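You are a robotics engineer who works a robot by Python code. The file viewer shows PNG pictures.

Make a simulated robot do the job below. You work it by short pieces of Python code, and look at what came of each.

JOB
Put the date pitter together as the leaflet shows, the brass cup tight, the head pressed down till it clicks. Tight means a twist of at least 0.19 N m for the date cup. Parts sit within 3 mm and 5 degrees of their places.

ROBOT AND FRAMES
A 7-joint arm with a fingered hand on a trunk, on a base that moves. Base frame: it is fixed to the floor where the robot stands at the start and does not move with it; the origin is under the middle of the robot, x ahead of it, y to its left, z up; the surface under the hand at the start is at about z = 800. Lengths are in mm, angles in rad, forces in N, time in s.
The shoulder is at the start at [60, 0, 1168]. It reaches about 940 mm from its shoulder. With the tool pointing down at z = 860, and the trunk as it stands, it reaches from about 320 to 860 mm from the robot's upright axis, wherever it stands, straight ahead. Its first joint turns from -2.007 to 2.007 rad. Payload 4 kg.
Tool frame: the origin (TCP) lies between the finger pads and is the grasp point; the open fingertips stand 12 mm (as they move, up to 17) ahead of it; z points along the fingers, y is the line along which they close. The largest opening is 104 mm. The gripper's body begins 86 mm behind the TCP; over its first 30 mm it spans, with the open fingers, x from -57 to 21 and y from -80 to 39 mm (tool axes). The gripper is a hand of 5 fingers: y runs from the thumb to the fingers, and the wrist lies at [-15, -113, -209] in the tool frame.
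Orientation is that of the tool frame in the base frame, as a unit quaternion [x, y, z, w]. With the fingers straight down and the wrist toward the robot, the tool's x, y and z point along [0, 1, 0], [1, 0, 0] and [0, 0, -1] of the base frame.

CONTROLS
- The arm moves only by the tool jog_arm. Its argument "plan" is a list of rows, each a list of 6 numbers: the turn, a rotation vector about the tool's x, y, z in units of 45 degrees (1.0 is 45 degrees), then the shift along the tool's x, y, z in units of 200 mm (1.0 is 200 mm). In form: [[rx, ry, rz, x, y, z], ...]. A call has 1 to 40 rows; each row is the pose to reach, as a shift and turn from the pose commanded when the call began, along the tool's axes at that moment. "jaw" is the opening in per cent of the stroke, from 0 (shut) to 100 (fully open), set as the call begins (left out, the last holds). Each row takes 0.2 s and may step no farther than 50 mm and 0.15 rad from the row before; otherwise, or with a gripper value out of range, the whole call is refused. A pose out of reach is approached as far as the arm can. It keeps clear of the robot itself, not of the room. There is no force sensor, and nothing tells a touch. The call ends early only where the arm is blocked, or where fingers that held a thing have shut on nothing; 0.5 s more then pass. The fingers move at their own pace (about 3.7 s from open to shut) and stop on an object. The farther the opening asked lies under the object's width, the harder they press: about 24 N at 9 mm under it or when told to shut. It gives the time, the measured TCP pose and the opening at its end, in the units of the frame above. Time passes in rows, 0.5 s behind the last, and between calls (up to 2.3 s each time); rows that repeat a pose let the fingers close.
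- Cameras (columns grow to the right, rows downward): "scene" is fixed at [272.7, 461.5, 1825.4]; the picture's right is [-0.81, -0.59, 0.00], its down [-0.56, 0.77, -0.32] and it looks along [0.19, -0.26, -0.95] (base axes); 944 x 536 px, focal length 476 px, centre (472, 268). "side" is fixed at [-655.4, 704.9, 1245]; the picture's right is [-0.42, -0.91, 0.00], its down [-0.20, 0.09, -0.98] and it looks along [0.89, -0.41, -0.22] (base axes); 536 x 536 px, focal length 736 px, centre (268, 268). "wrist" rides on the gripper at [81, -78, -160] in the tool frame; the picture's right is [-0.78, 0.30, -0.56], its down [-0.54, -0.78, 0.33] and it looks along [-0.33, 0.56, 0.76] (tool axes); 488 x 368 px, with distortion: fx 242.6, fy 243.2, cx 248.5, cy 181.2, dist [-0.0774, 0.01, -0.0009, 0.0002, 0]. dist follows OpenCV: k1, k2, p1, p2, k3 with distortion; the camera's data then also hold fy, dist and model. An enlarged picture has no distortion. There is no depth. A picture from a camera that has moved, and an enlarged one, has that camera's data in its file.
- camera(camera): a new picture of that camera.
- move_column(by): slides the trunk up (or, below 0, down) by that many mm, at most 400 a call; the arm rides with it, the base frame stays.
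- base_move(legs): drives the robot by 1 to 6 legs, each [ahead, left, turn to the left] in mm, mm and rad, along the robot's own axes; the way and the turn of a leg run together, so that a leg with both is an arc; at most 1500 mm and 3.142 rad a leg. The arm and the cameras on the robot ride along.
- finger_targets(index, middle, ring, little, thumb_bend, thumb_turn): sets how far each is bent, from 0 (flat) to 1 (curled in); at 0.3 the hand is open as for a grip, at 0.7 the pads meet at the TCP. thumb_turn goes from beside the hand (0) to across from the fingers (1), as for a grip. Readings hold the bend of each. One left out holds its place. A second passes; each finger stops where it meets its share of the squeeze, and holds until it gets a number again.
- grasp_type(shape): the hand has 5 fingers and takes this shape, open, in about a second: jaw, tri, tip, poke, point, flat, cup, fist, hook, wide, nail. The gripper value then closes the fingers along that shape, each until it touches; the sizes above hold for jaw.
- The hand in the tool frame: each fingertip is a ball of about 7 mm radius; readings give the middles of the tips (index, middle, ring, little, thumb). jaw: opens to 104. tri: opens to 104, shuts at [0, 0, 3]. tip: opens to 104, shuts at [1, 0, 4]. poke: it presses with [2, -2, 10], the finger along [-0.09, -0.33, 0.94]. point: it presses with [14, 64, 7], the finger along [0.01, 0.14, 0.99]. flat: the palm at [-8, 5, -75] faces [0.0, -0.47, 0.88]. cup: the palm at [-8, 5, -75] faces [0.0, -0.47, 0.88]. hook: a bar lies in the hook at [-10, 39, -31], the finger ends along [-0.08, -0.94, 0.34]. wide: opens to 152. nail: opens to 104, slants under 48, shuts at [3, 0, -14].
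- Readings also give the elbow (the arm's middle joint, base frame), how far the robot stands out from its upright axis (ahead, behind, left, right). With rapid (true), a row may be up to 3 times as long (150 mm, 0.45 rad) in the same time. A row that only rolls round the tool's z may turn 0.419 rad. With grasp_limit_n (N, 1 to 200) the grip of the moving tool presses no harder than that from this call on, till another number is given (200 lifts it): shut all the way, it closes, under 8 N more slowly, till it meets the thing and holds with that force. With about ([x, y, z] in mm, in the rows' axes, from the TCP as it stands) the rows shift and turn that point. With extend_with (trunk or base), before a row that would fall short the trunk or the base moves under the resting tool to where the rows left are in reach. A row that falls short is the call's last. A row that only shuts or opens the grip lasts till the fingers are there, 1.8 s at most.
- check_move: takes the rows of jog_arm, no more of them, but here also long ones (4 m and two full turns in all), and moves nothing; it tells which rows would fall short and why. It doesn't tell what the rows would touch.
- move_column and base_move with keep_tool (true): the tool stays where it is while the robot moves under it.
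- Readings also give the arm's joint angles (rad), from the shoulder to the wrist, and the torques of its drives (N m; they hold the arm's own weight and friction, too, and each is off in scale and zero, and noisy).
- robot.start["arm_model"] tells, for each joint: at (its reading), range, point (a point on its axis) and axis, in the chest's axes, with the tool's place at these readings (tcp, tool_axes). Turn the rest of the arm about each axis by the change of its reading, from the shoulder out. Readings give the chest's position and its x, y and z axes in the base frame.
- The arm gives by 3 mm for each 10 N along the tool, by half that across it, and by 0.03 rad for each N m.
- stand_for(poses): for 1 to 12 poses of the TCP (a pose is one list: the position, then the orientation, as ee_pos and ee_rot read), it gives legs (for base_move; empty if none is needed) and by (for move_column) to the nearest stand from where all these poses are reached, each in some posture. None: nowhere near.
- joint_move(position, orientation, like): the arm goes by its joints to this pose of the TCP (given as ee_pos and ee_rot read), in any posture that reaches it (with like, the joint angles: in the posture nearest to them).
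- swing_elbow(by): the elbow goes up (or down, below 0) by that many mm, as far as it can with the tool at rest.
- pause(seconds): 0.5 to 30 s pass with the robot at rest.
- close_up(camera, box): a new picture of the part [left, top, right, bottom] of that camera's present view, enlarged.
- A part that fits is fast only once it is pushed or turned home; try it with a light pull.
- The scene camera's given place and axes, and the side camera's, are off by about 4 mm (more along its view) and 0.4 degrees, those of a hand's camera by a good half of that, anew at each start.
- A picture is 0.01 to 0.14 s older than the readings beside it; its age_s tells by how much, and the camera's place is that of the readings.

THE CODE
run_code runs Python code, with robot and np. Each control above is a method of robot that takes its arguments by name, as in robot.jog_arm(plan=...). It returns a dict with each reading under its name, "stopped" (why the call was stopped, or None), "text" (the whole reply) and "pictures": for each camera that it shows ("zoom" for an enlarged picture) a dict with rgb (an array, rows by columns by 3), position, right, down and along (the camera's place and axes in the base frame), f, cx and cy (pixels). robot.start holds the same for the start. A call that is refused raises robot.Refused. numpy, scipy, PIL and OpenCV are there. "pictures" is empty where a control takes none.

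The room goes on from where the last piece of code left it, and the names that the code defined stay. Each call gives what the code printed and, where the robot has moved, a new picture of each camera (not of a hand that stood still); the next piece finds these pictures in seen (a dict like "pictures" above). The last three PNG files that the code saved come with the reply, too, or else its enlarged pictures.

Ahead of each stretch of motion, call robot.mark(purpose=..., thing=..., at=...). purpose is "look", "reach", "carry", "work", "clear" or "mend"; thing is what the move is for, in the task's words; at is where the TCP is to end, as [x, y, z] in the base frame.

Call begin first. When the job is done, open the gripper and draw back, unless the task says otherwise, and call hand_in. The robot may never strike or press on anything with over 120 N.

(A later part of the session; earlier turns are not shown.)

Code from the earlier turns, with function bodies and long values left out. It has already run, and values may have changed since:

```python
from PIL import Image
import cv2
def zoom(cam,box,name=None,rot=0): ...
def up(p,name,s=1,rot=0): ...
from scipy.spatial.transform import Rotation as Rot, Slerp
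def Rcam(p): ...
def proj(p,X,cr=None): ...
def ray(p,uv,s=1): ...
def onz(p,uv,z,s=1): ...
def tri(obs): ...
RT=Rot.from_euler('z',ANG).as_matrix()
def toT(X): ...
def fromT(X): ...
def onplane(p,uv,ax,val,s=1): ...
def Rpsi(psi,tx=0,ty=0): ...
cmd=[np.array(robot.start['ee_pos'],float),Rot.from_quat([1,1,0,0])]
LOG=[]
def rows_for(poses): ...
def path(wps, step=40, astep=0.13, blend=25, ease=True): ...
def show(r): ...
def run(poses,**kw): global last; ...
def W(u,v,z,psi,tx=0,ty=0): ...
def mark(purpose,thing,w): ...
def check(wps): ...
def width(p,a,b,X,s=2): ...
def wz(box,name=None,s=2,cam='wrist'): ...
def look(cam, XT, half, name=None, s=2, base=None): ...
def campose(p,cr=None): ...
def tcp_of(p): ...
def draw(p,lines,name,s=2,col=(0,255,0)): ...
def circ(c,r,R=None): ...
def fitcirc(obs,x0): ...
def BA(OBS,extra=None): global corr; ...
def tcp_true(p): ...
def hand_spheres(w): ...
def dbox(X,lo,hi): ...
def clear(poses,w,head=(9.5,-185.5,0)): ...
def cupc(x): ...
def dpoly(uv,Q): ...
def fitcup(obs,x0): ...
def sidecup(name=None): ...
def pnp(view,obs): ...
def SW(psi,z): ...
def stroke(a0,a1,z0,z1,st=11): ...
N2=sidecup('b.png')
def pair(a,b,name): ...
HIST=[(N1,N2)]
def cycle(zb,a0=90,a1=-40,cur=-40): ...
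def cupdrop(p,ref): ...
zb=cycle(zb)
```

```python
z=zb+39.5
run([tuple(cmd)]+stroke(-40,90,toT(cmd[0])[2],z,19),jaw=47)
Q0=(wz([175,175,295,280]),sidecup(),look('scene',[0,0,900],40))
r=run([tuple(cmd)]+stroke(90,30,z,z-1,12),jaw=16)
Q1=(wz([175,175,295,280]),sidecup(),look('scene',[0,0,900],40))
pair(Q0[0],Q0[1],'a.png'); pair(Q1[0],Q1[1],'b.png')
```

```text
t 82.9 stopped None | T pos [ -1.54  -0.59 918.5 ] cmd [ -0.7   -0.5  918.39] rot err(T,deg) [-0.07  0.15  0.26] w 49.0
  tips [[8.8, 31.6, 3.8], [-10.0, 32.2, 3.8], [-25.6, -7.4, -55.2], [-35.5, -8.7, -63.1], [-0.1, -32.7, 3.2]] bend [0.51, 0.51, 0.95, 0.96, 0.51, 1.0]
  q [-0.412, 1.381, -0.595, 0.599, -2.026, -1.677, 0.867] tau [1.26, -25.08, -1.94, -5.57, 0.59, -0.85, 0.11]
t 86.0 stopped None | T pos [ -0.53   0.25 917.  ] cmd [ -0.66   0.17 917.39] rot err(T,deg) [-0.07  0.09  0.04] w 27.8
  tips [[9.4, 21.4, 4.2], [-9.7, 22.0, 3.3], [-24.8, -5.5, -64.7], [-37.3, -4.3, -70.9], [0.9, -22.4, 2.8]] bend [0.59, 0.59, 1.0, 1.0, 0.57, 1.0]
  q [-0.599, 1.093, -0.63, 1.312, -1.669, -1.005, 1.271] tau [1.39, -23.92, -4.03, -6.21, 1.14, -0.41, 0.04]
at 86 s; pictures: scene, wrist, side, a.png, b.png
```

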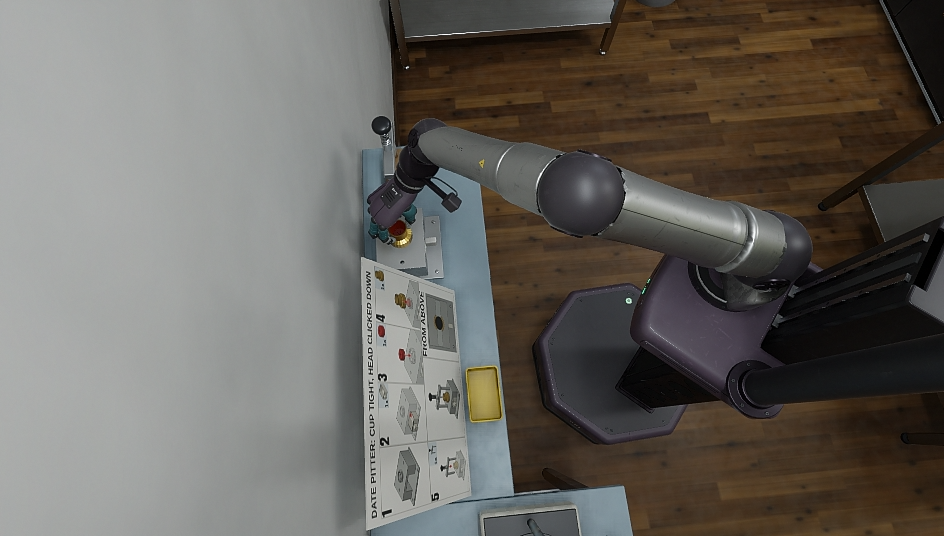

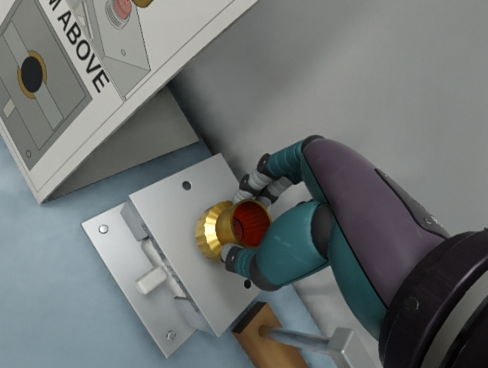

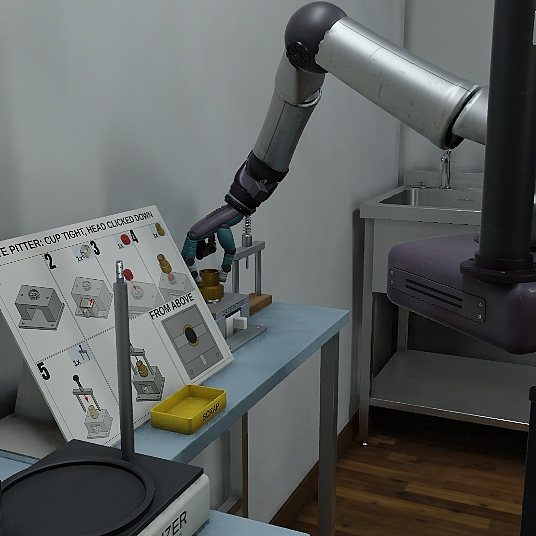

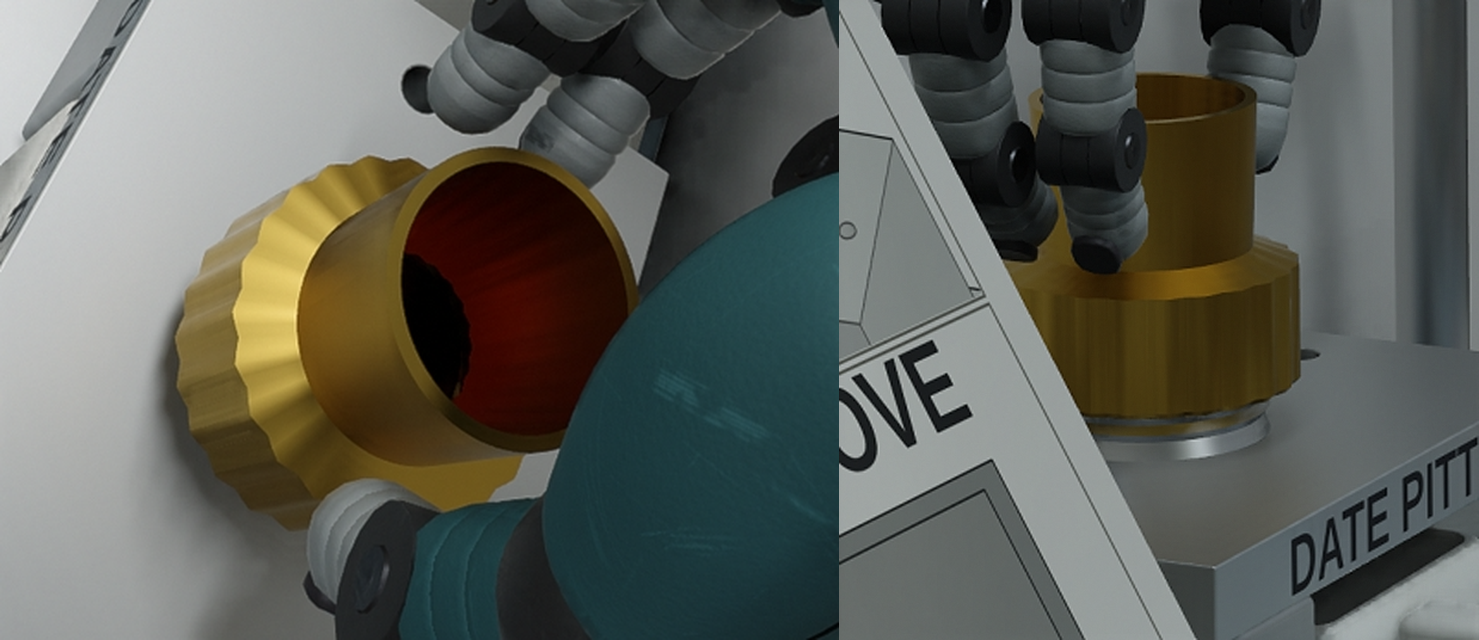

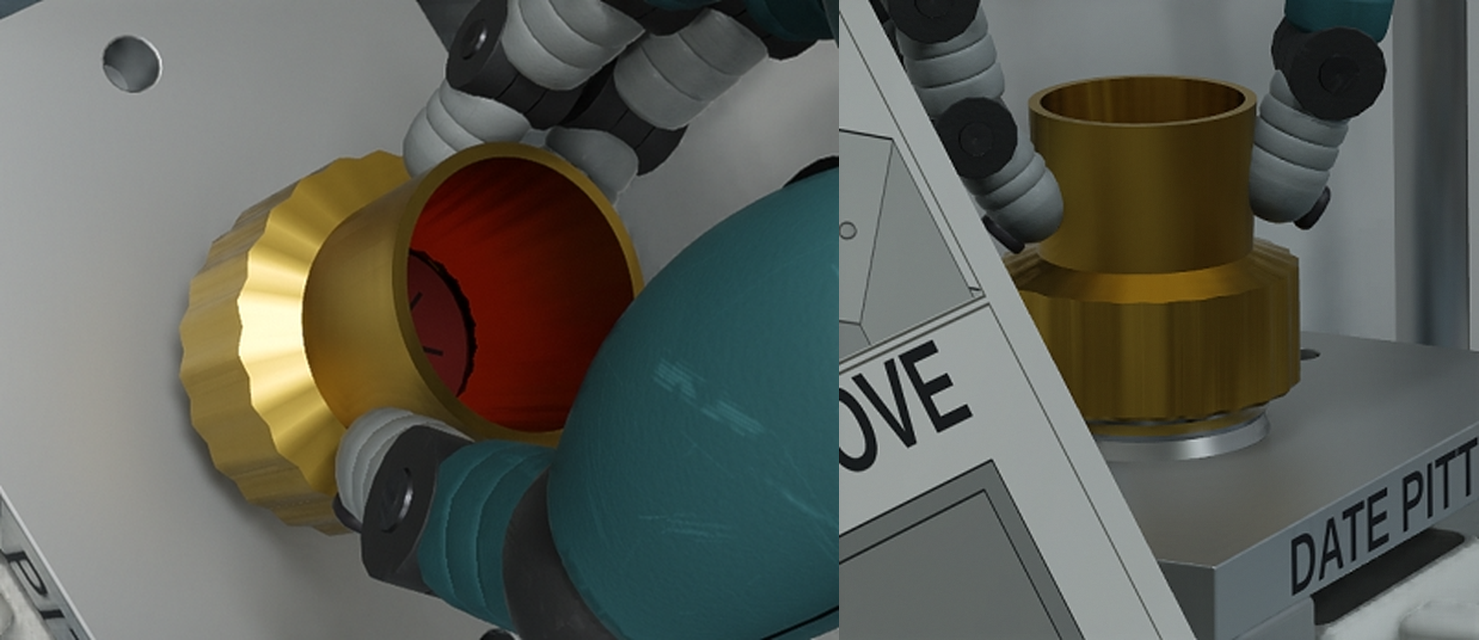

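```python
print(cupdrop(Q1[1],N2))
r=run(stroke(30,-10,z-1,z-1.3,10))
Q2=(wz([175,175,295,280]),sidecup(),look('scene',[0,0,900],40))
print(cupdrop(Q2[1],N2))
pair(Q2[0],Q2[1],'a.png'); pair(Q1[2],Q2[2],'b.png')
```

```text
(4.25, 0.62)
t 87.8 stopped None | T pos [ -0.14   0.7  916.4 ] cmd [ -0.29   0.44 917.09] rot err(T,deg) [0.03 0.25 0.  ] w 27.3
  tips [[9.4, 21.4, 4.2], [-9.2, 22.5, 3.7], [-24.8, -5.5, -64.7], [-37.3, -4.3, -70.9], [-0.1, -22.9, 2.8]] bend [0.59, 0.59, 1.0, 1.0, 0.57, 1.0]
  q [-0.791, 1.012, -0.677, 1.543, -1.475, -0.534, 1.707] tau [2.95, -23.54, -6.93, -6.07, 0.67, 0.56, 0.05]
(4.56, 0.64)
at 88 s; pictures: scene, wrist, side, a.png
```

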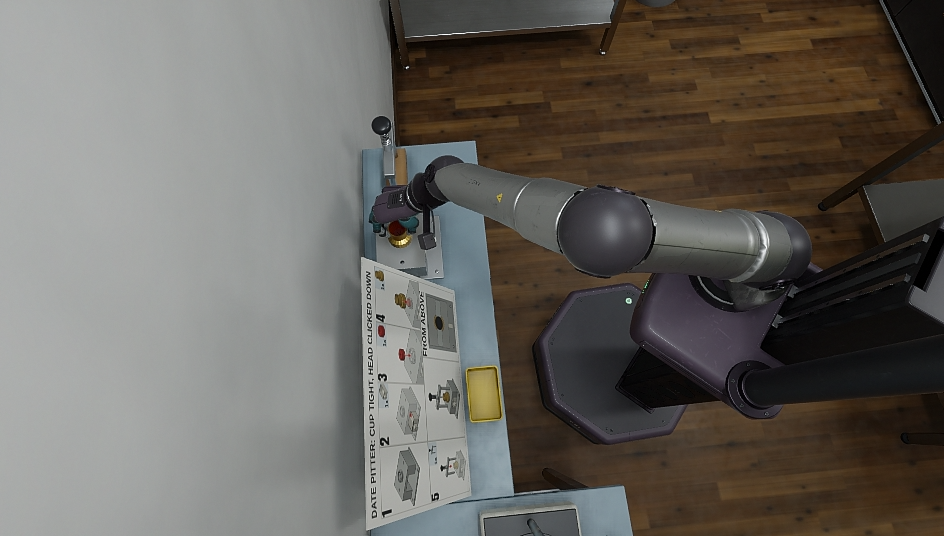

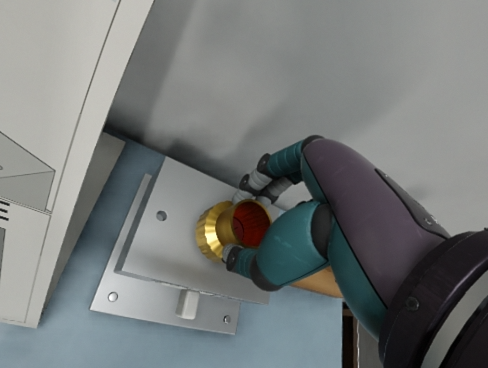

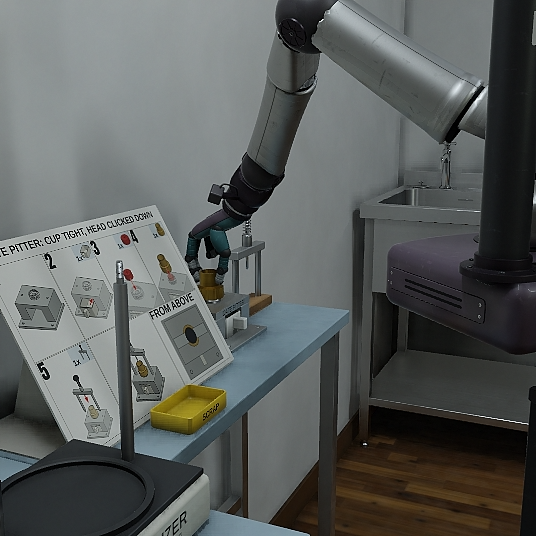

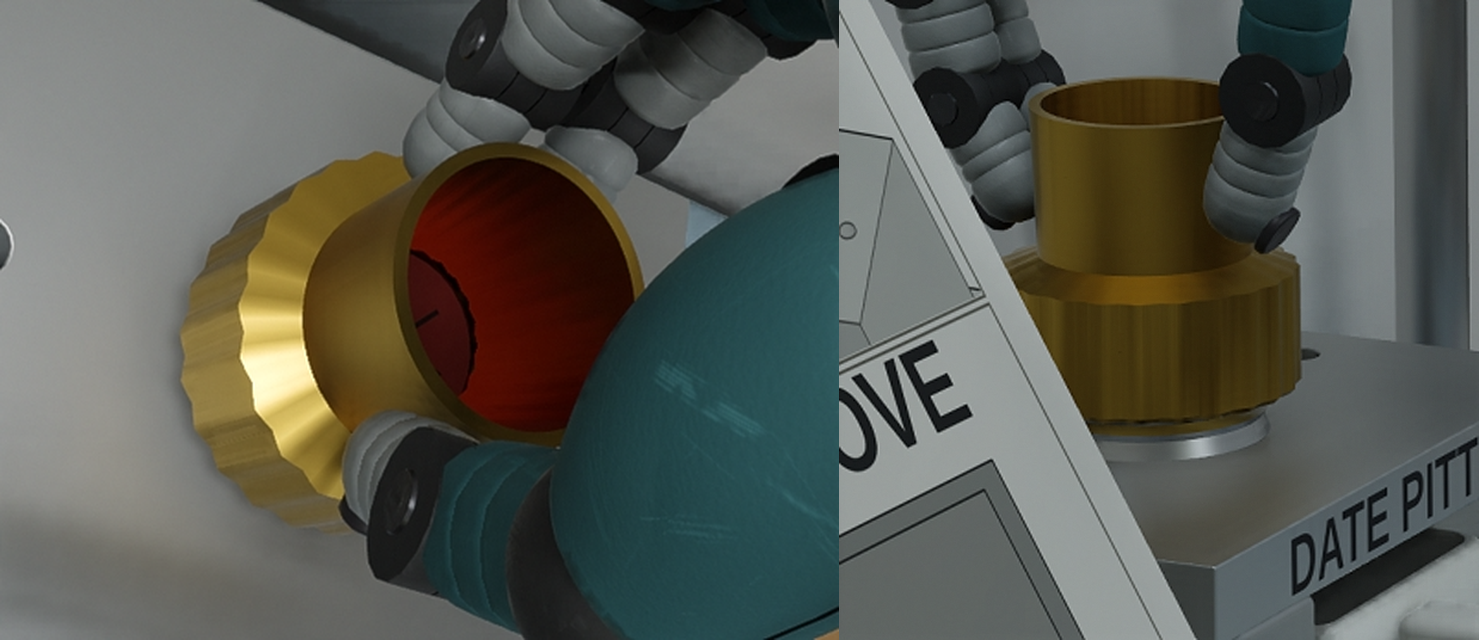

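```python
r=run(stroke(-10,-40,z-1.3,z-1.6,8))
Q3=(wz([175,175,295,280]),sidecup(),look('scene',[0,0,900],40))
print(cupdrop(Q3[1],N2))
pair(Q3[0],Q3[1],'a.png')
```

```text
t 89.4 stopped None | T pos [ -0.16   1.12 917.7 ] cmd [  0.06   0.45 916.79] rot err(T,deg) [0.   0.   0.03] w 27.3
  tips [[9.4, 21.4, 4.2], [-9.2, 22.5, 3.7], [-24.8, -5.5, -64.7], [-37.3, -4.3, -70.9], [-0.1, -22.9, 2.8]] bend [0.59, 0.59, 1.0, 1.0, 0.57, 1.0]
  q [-1.037, 1.127, -0.902, 1.543, -1.785, -0.377, 2.655] tau [2.44, -20.25, -8.38, -3.63, 0.01, 1.36, 0.05]
(5.52, 0.97)
at 89 s; pictures: scene, wrist, side, a.png
```

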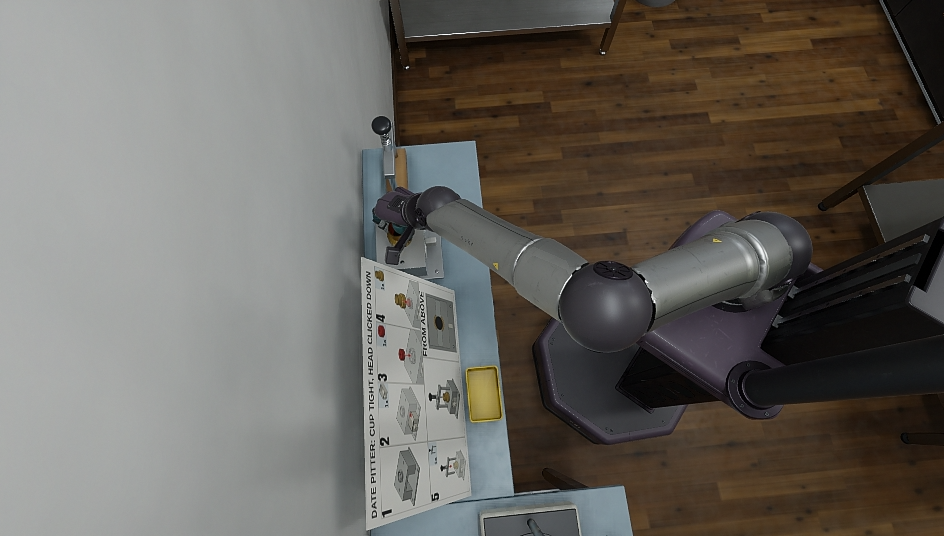

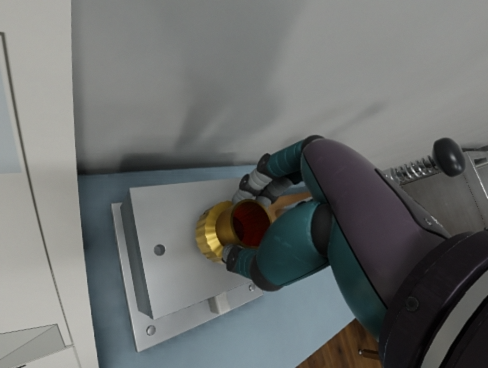

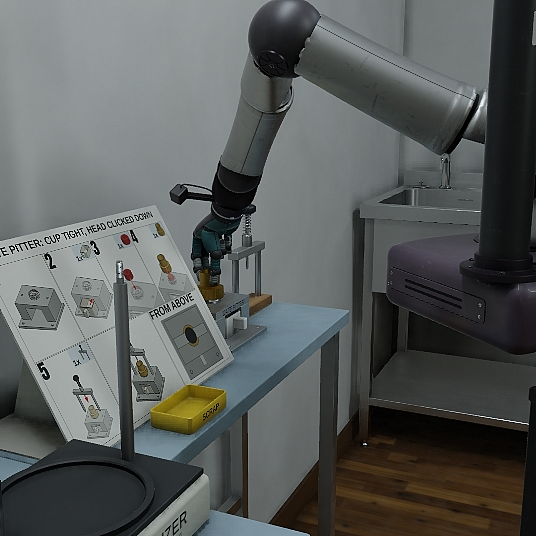

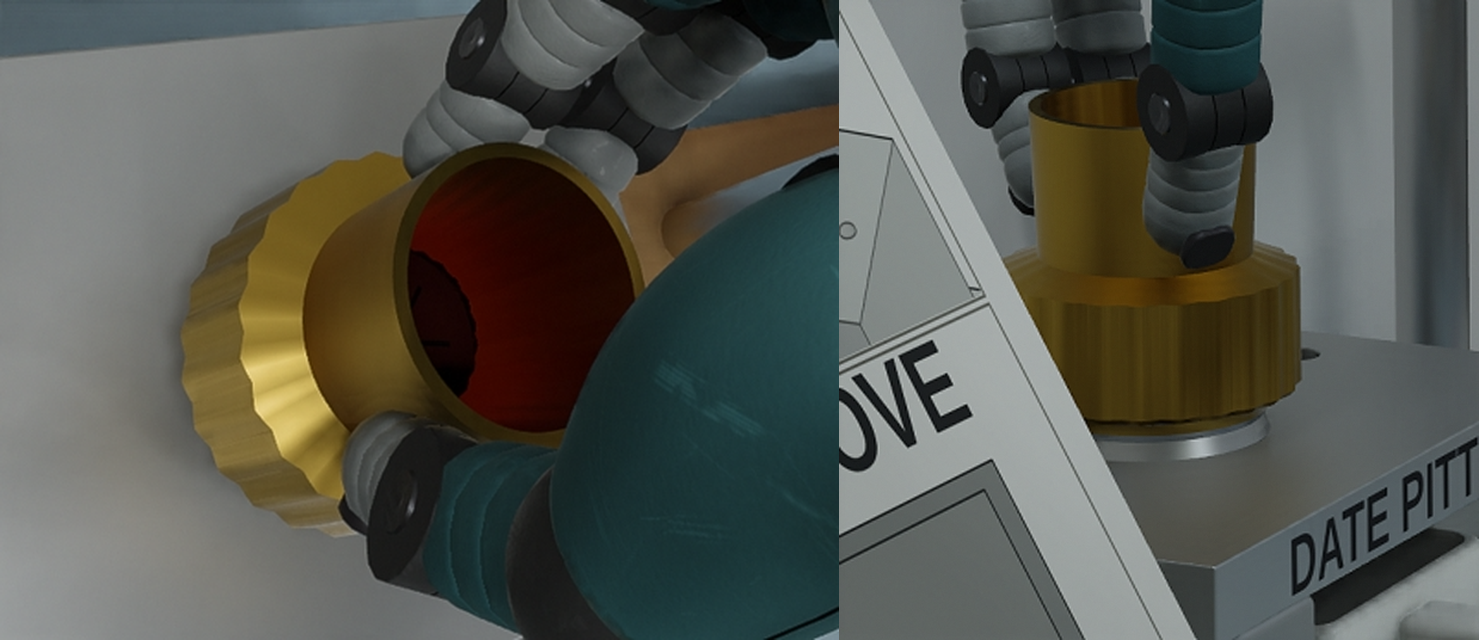

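```python
zb=cycle(883.3-5.52)
```

```text
t 93.3 stopped None | T pos [ -1.04  -0.77 918.1 ] cmd [ -0.7   -0.5  917.28] rot err(T,deg) [-0.04 -0.11  0.15] w 49.0
  tips [[9.7, 31.4, 4.0], [-7.6, 32.2, 4.5], [-25.2, -7.1, -56.4], [-36.0, -7.4, -61.6], [-0.6, -31.5, 2.8]] bend [0.51, 0.51, 0.95, 0.96, 0.5, 1.0]
  q [-0.375, 1.356, -0.452, 0.604, -2.157, -1.639, 0.887] tau [1.11, -24.25, -1.01, -6.25, 0.77, -0.74, 0.14]
t 97.4 stopped None | T pos [  1.5    1.65 917.9 ] cmd [  0.06   0.45 915.4 ] rot err(T,deg) [ 0.02 -0.23  0.03] w 25.9
  tips [[8.9, 21.3, 3.5], [-10.9, 22.4, 3.5], [-25.8, -5.0, -65.3], [-37.0, -5.3, -70.1], [-0.2, -23.6, 2.7]] bend [0.59, 0.59, 1.0, 1.0, 0.58, 1.0]
  q [-1.005, 1.091, -0.84, 1.548, -1.847, -0.325, 2.672] tau [0.98, -18.65, -4.59, -2.74, 0.09, 0.15, -0.02]
drop since stroke 1 (6.58, 0.92)
at 97 s; pictures: scene, wrist, side, a.png
```

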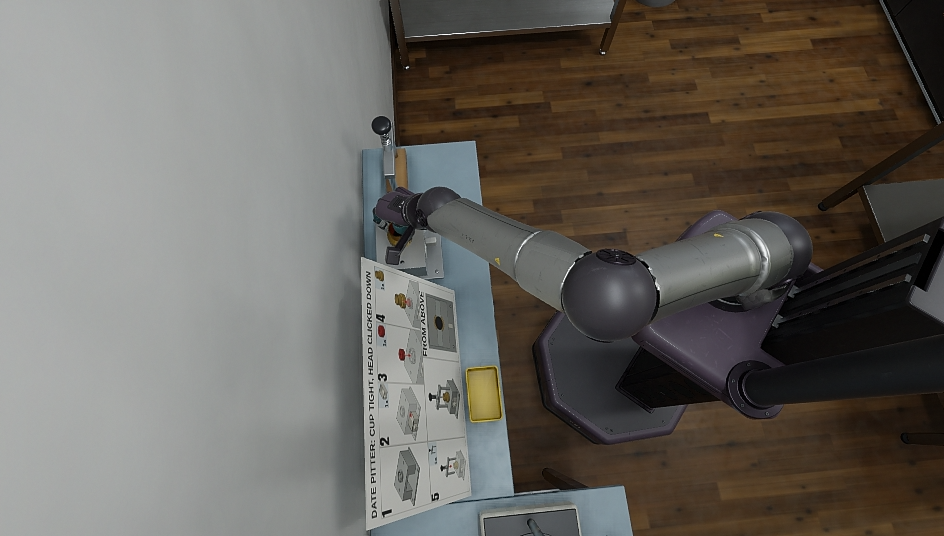

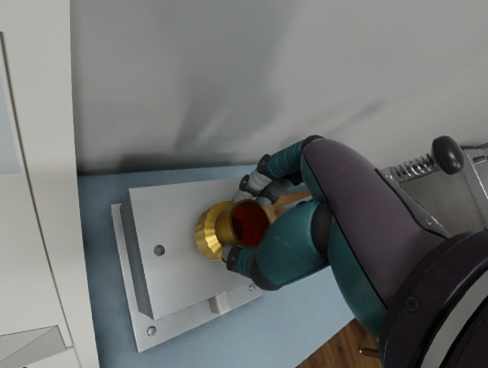

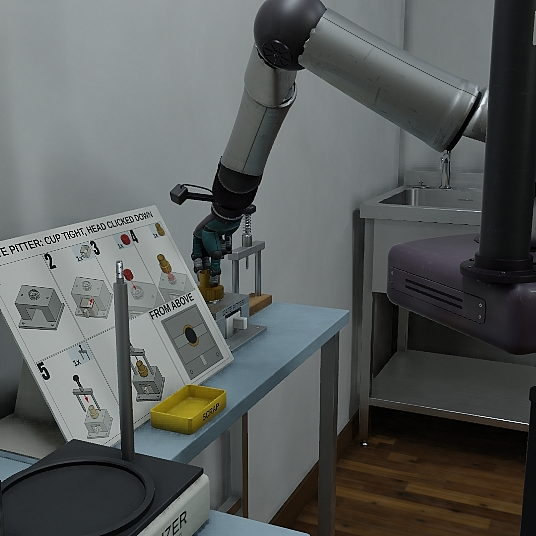

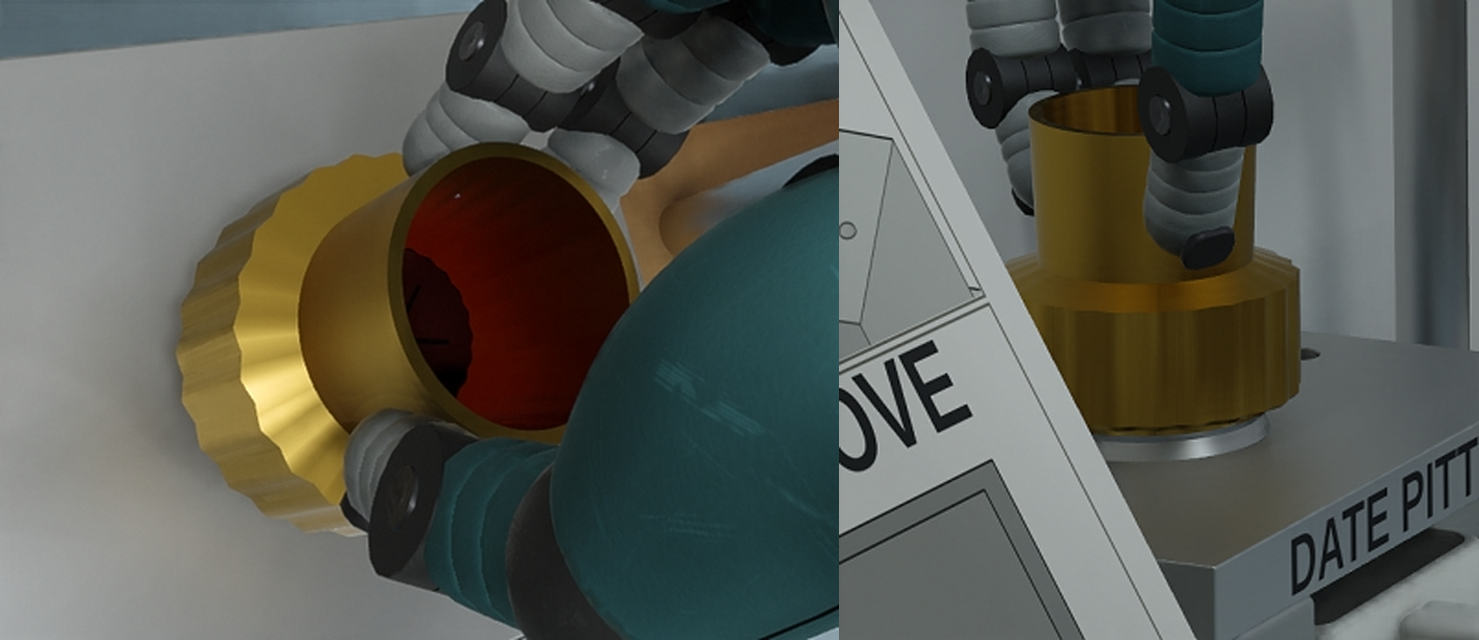

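```python
z=zb+39.5
run([tuple(cmd)]+stroke(-40,90,toT(cmd[0])[2],z,19),jaw=47)
def snap(): return (wz([175,175,295,280]),sidecup(),look('scene',[0,0,900],40))
Q0=snap()
r=run([tuple(cmd)]+stroke(90,25,z,z-1,12),jaw=16)
Q1=snap(); print(cupdrop(Q1[1],N2))
pair(Q0[0],Q0[1],'a.png'); pair(Q1[0],Q1[1],'b.png')
```

```text
t 100.7 stopped None | T pos [ -2.1    0.43 916.5 ] cmd [ -0.7   -0.5  916.22] rot err(T,deg) [-0.11  0.04  0.04] w 49.0
  tips [[8.8, 31.4, 3.9], [-9.1, 31.7, 4.0], [-25.7, -6.7, -56.0], [-36.7, -8.0, -62.1], [-1.4, -33.1, 2.9]] bend [0.51, 0.51, 0.95, 0.96, 0.51, 1.0]
  q [-0.363, 1.349, -0.398, 0.613, -2.208, -1.62, 0.89] tau [1.1, -24.66, -1.15, -6.06, 0.67, -0.85, 0.11]
t 103.7 stopped None | T pos [  0.04   1.35 915.4 ] cmd [ -0.63   0.22 915.22] rot err(T,deg) [-0.16  0.02  0.03] w 26.6
  tips [[8.5, 18.7, 3.7], [-9.2, 21.3, 4.3], [-26.1, -4.0, -66.4], [-36.2, -5.3, -70.0], [0.0, -23.7, 2.8]] bend [0.6, 0.59, 1.0, 1.0, 0.57, 1.0]
  q [-0.496, 1.018, -0.415, 1.353, -1.799, -0.82, 1.332] tau [0.69, -22.23, -2.38, -5.43, 0.75, -0.17, 0.08]
(6.48, 0.66)
at 104 s; pictures: scene, wrist, side, a.png, b.png
```

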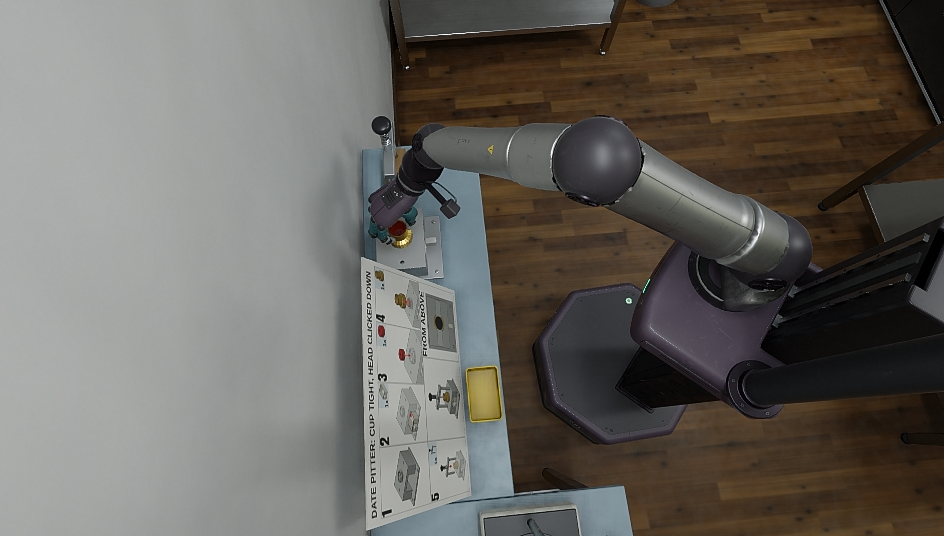

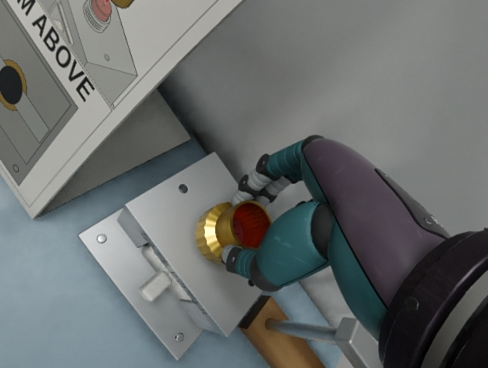

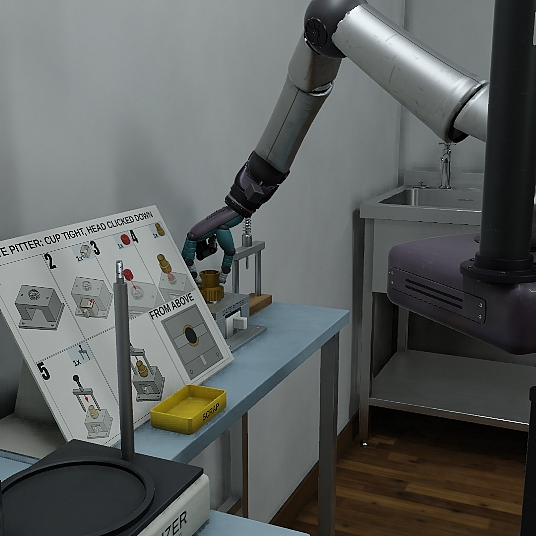

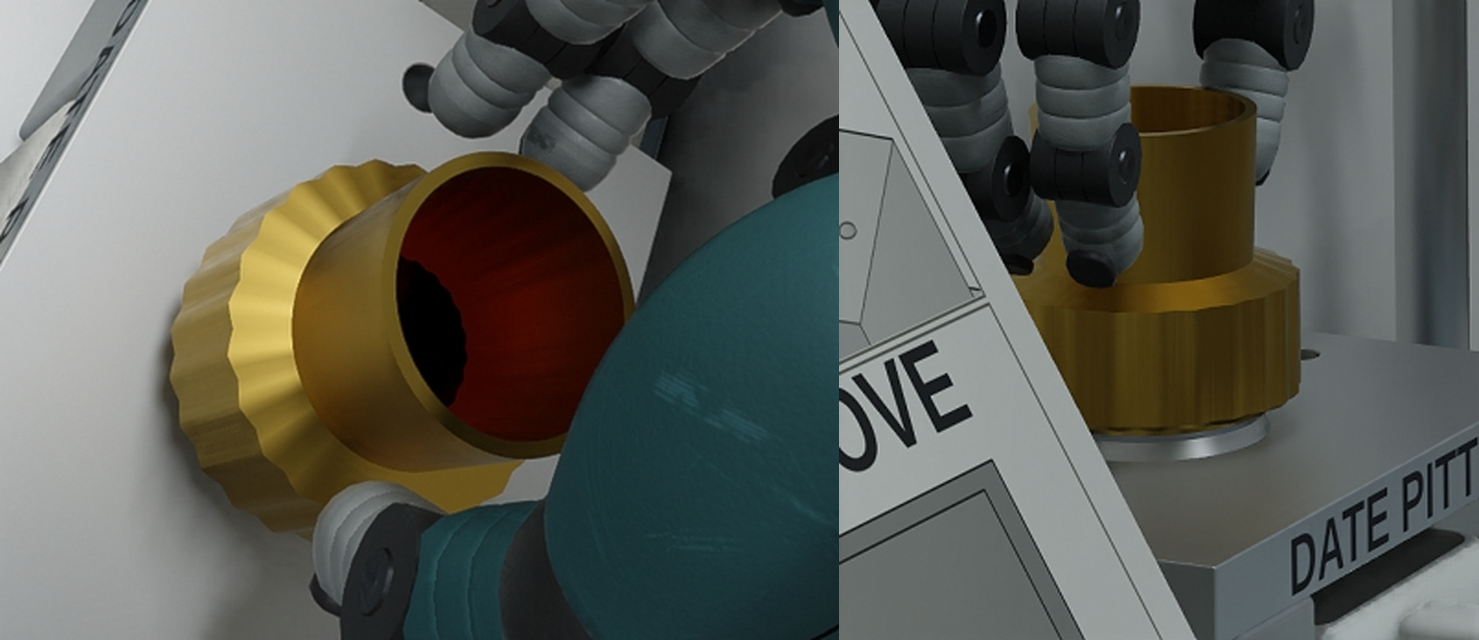

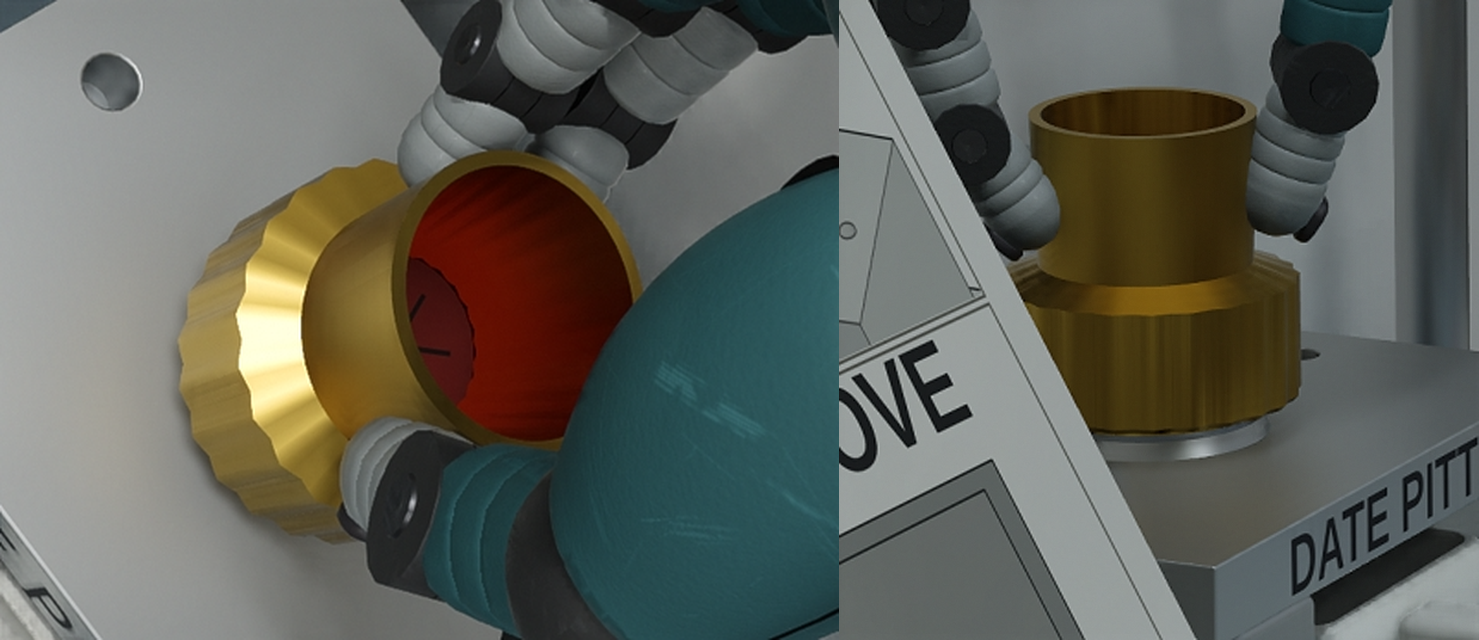

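```python
r=run(stroke(25,-40,z-1,z-1.6,11))
Q2=snap(); d=cupdrop(Q2[1],N2); print(d); zb=883.3-d[0]
pair(Q2[0],Q2[1],'a.png')
```

```text
t 105.8 stopped None | T pos [  0.43   1.8  915.8 ] cmd [  0.06   0.45 914.62] rot err(T,deg) [-0.1  -0.24  0.03] w 26.0
  tips [[8.3, 20.0, 3.8], [-10.2, 21.2, 3.6], [-26.1, -4.0, -66.4], [-36.2, -5.3, -70.0], [1.4, -23.1, 2.9]] bend [0.6, 0.59, 1.0, 1.0, 0.57, 1.0]
  q [-1.002, 1.087, -0.829, 1.548, -1.861, -0.316, 2.684] tau [0.44, -19.36, -5.65, -3.04, -0.11, 0.0, 0.02]
(7.7, 0.92)
at 106 s; pictures: scene, wrist, side, a.png
```

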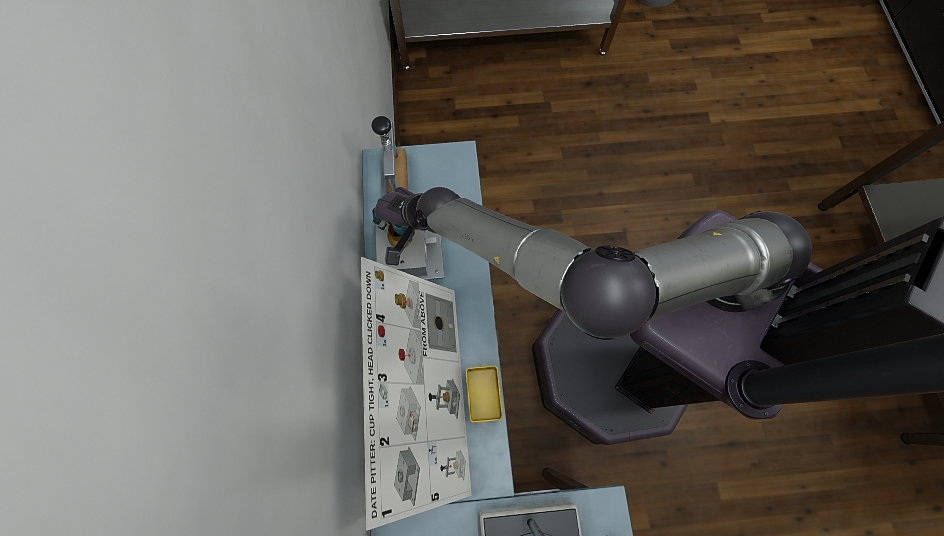

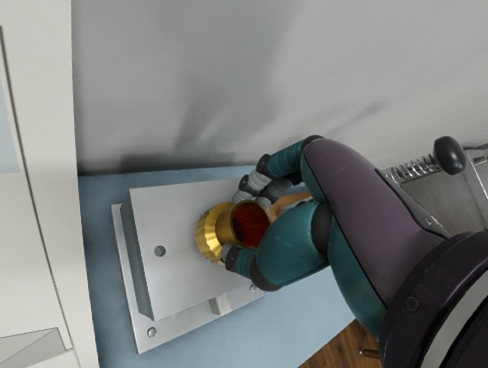

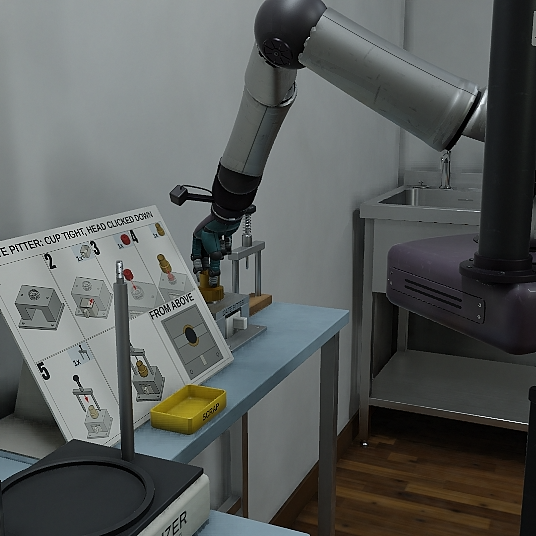

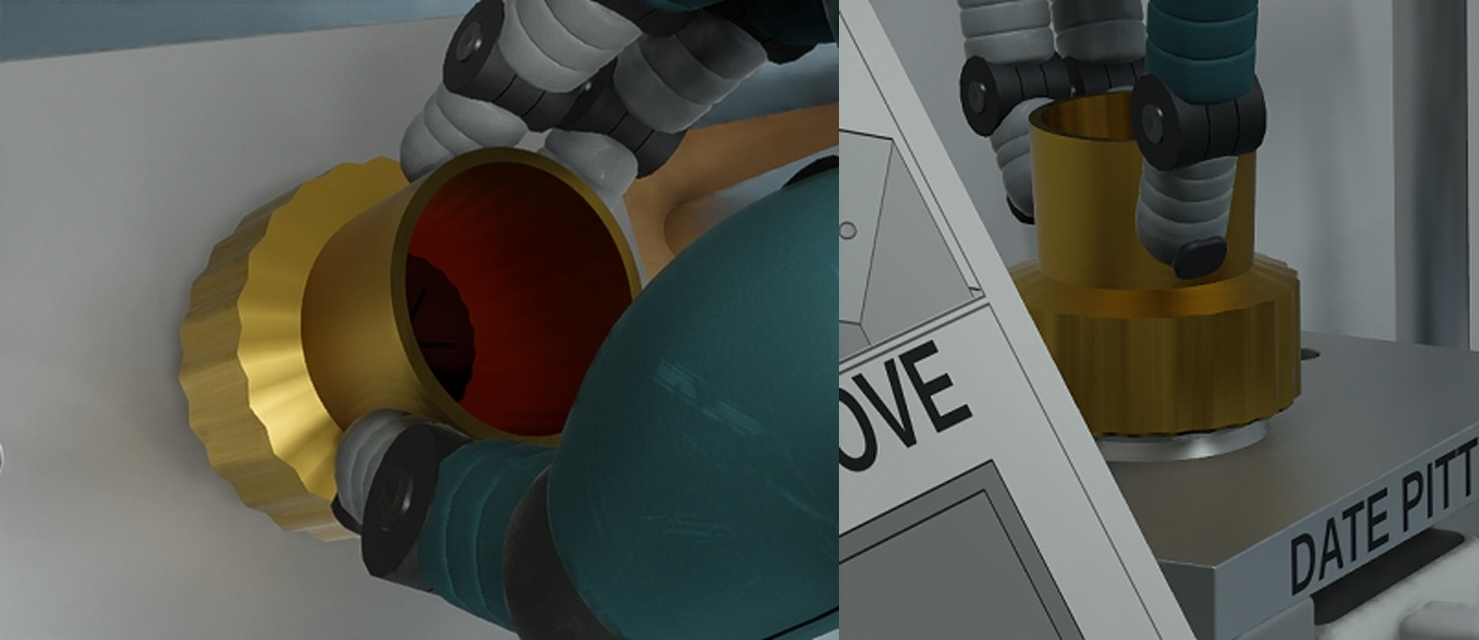

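```python
z=zb+39.5
run([tuple(cmd)]+stroke(-40,90,toT(cmd[0])[2],z,19),jaw=47)
Q0=snap()
r=run([tuple(cmd)]+stroke(90,25,z,z-1,12),jaw=16)
Q1=snap(); print(cupdrop(Q1[1],N2))
pair(Q1[0],Q1[1],'b.png')
```

```text
t 108.9 stopped None | T pos [ -1.96   1.51 916.5 ] cmd [ -0.7  -0.5 915.1] rot err(T,deg) [-0.11  0.04 -0.21] w 49.2
  tips [[8.6, 31.3, 3.8], [-7.9, 31.8, 3.3], [-24.5, -7.0, -55.1], [-36.1, -7.6, -62.4], [-0.9, -32.8, 3.1]] bend [0.51, 0.51, 0.95, 0.96, 0.5, 1.0]
  q [-0.349, 1.342, -0.342, 0.616, -2.258, -1.604, 0.902] tau [0.54, -24.53, -0.57, -6.16, 0.69, -0.86, 0.12]
t 111.8 stopped None | T pos [ -1.38   3.53 915.2 ] cmd [ -0.63   0.22 914.1 ] rot err(T,deg) [0.02 0.16 0.73] w 26.6
  tips [[9.3, 18.2, 3.0], [-7.9, 21.7, 4.4], [-24.5, -3.3, -65.5], [-37.0, -5.6, -70.3], [-4.1, -23.0, 3.0]] bend [0.62, 0.58, 1.0, 1.0, 0.58, 1.0]
  q [-0.459, 1.007, -0.354, 1.353, -1.85, -0.799, 1.337] tau [3.3, -22.59, -4.0, -6.69, 1.02, 1.39, 0.17]
(7.43, 0.65)
at 112 s; pictures: scene, wrist, side, b.png
```

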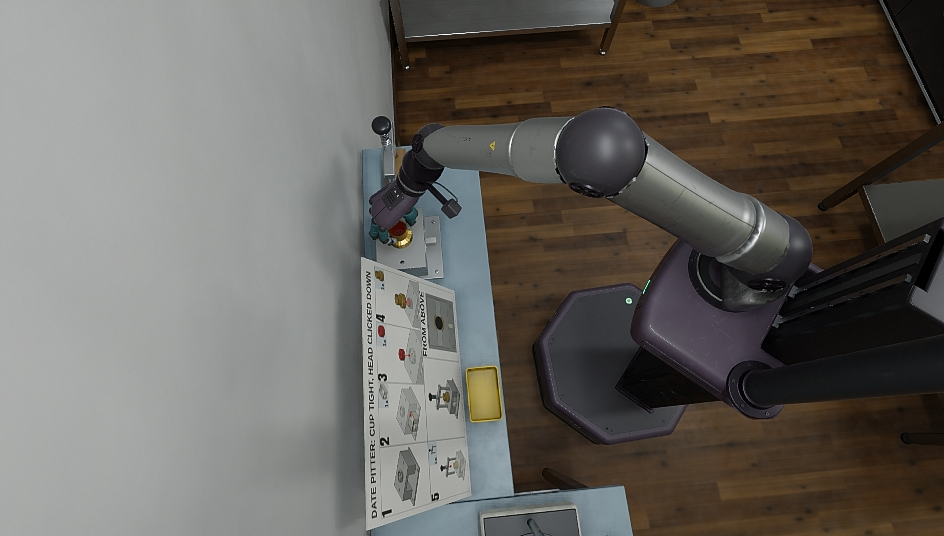

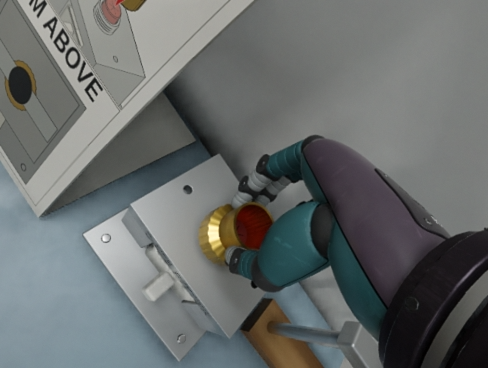

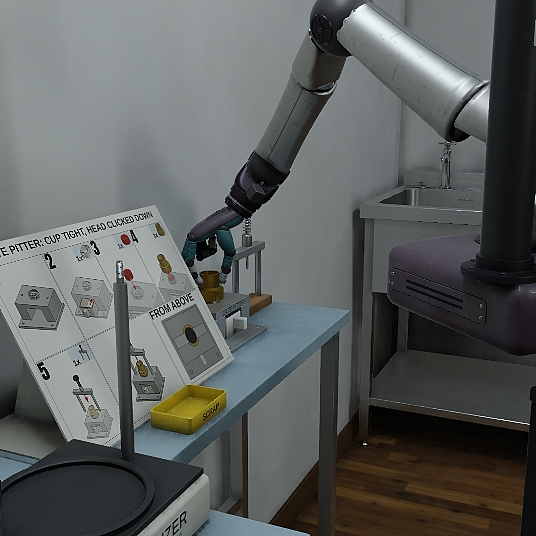

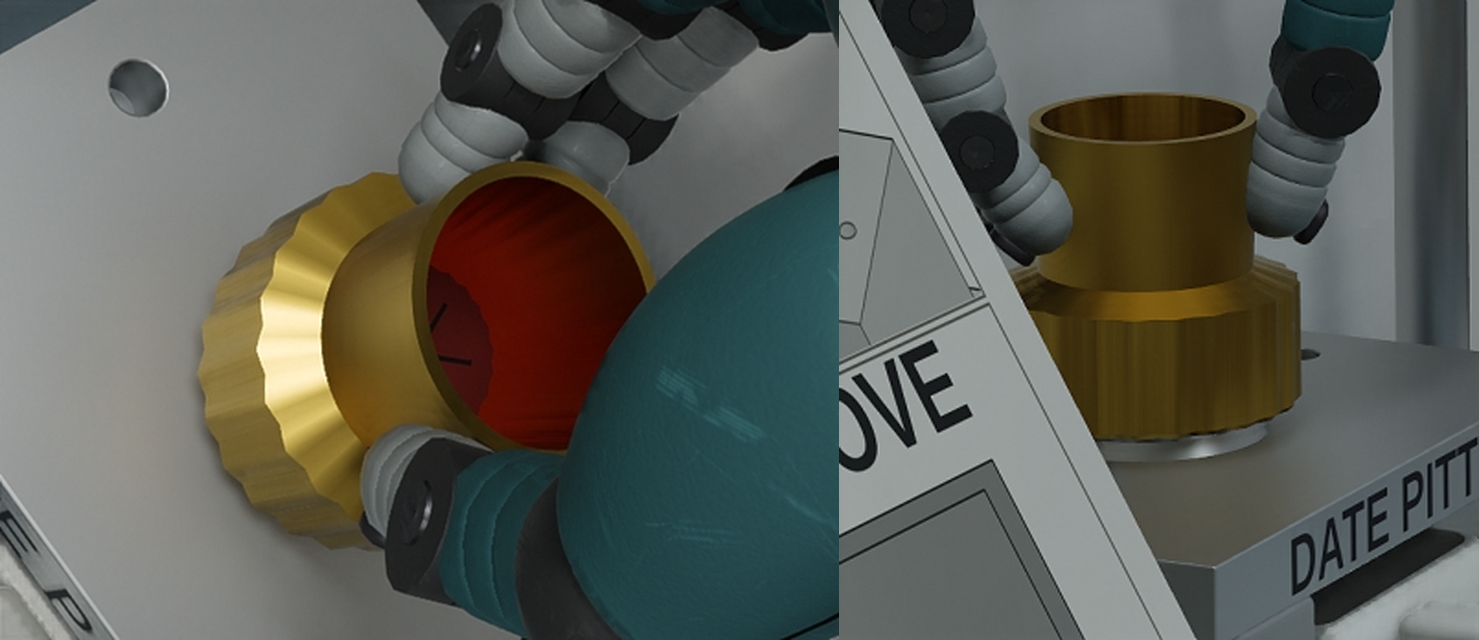

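```python
AM=robot.start['arm_model']
def fk(r):
    q=np.array(r['joint angles'])-AM['at']; R=np.eye(3); t=np.zeros(3); pts=[];axs=[]
    for p,a,d in zip(AM['point'],AM['axis'],q):
        p=np.array(p);a=np.array(a); pts.append(R@p+t);axs.append(R@a)
        Q=Rot.from_rotvec(a*d).as_matrix(); t=R@(p-Q@p)+t; R=R@Q
    C=np.array(r['chest axes']).T; c=np.array(r['chest position'])
    return np.array(pts)@C.T+c,np.array(axs)@C.T,C@(R@AM['tcp']+t)+c
def wrench(r,r0):
    p,a,t=fk(r); J=np.c_[np.cross(a,(t-p)/1000),a]; sg=np.array([.3,.5,.4,.4,.08,.1,.04])*1.4
    A=J/sg[:,None]; w=np.linalg.lstsq(A,(np.array(r['joint torques'])-r0['joint torques'])/sg,rcond=None)[0]
    return np.r_[w[:3]@RT,w[3:]@RT],np.sqrt(np.diag(np.linalg.inv(A.T@A)))
print(wrench(LOG[-1][2],LOG[-4][2]))
for c,R,r in LOG[-20:]: print(r['time'],round((Rot.from_quat(r['ee_rot'])*R.inv()).as_rotvec()[2]/0.03,2),end=' | ')
```

```text
(array([ 3.32, -4.7 , -1.35, -0.04,  0.09, -0.36]), array([2.9 , 0.94, 1.44, 0.28, 0.61, 0.32]))
51.6 0.11 | 54.8 0.09 | 58.5 -0.17 | 61.7 0.03 | 65.7 0.02 | 68.8 0.03 | 72.8 -0.08 | 76.0 0.15 | 79.7 0.02 | 82.9 0.15 | 86.0 0.02 | 87.8 0.0 | 89.4 0.02 | 93.3 0.09 | 97.4 0.02 | 100.7 0.03 | 103.7 0.02 | 105.8 0.02 | 108.9 -0.12 | 111.8 0.42 |
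at 112 s; pictures: none, as the robot has not moved
```

```python
r=run(stroke(25,11,z-1,z-1,6))
Q2=snap(); print(cupdrop(Q2[1],N2))
pair(Q2[0],Q2[1],'a.png')
im=Image.new('RGB',(1400,700))
for i,Q in enumerate((Q1,Q2)): im.paste(Image.fromarray(Q[2]['rgb'][80:500,270:690]).resize((700,700),Image.LANCZOS),(700*i,0))
im.save('c.png')
```

```text
t 113.1 stopped None | T pos [  0.57   8.61 914.  ] cmd [ -0.51   0.33 914.1 ] rot err(T,deg) [ 0.63 -0.17  0.63] w 24.9
  tips [[8.0, 13.9, 1.5], [-8.2, 21.1, 3.3], [-24.5, -3.3, -65.5], [-37.0, -5.6, -70.3], [11.6, -13.1, 0.7]] bend [0.67, 0.6, 1.0, 1.0, 0.62, 0.95]
  q [-0.501, 0.962, -0.344, 1.452, -1.747, -0.614, 1.443] tau [8.7, -22.43, -8.01, -7.29, 0.4, 2.67, -0.19]
(7.43, 0.64)
at 113 s; pictures: scene, wrist, side, a.png, c.png
```

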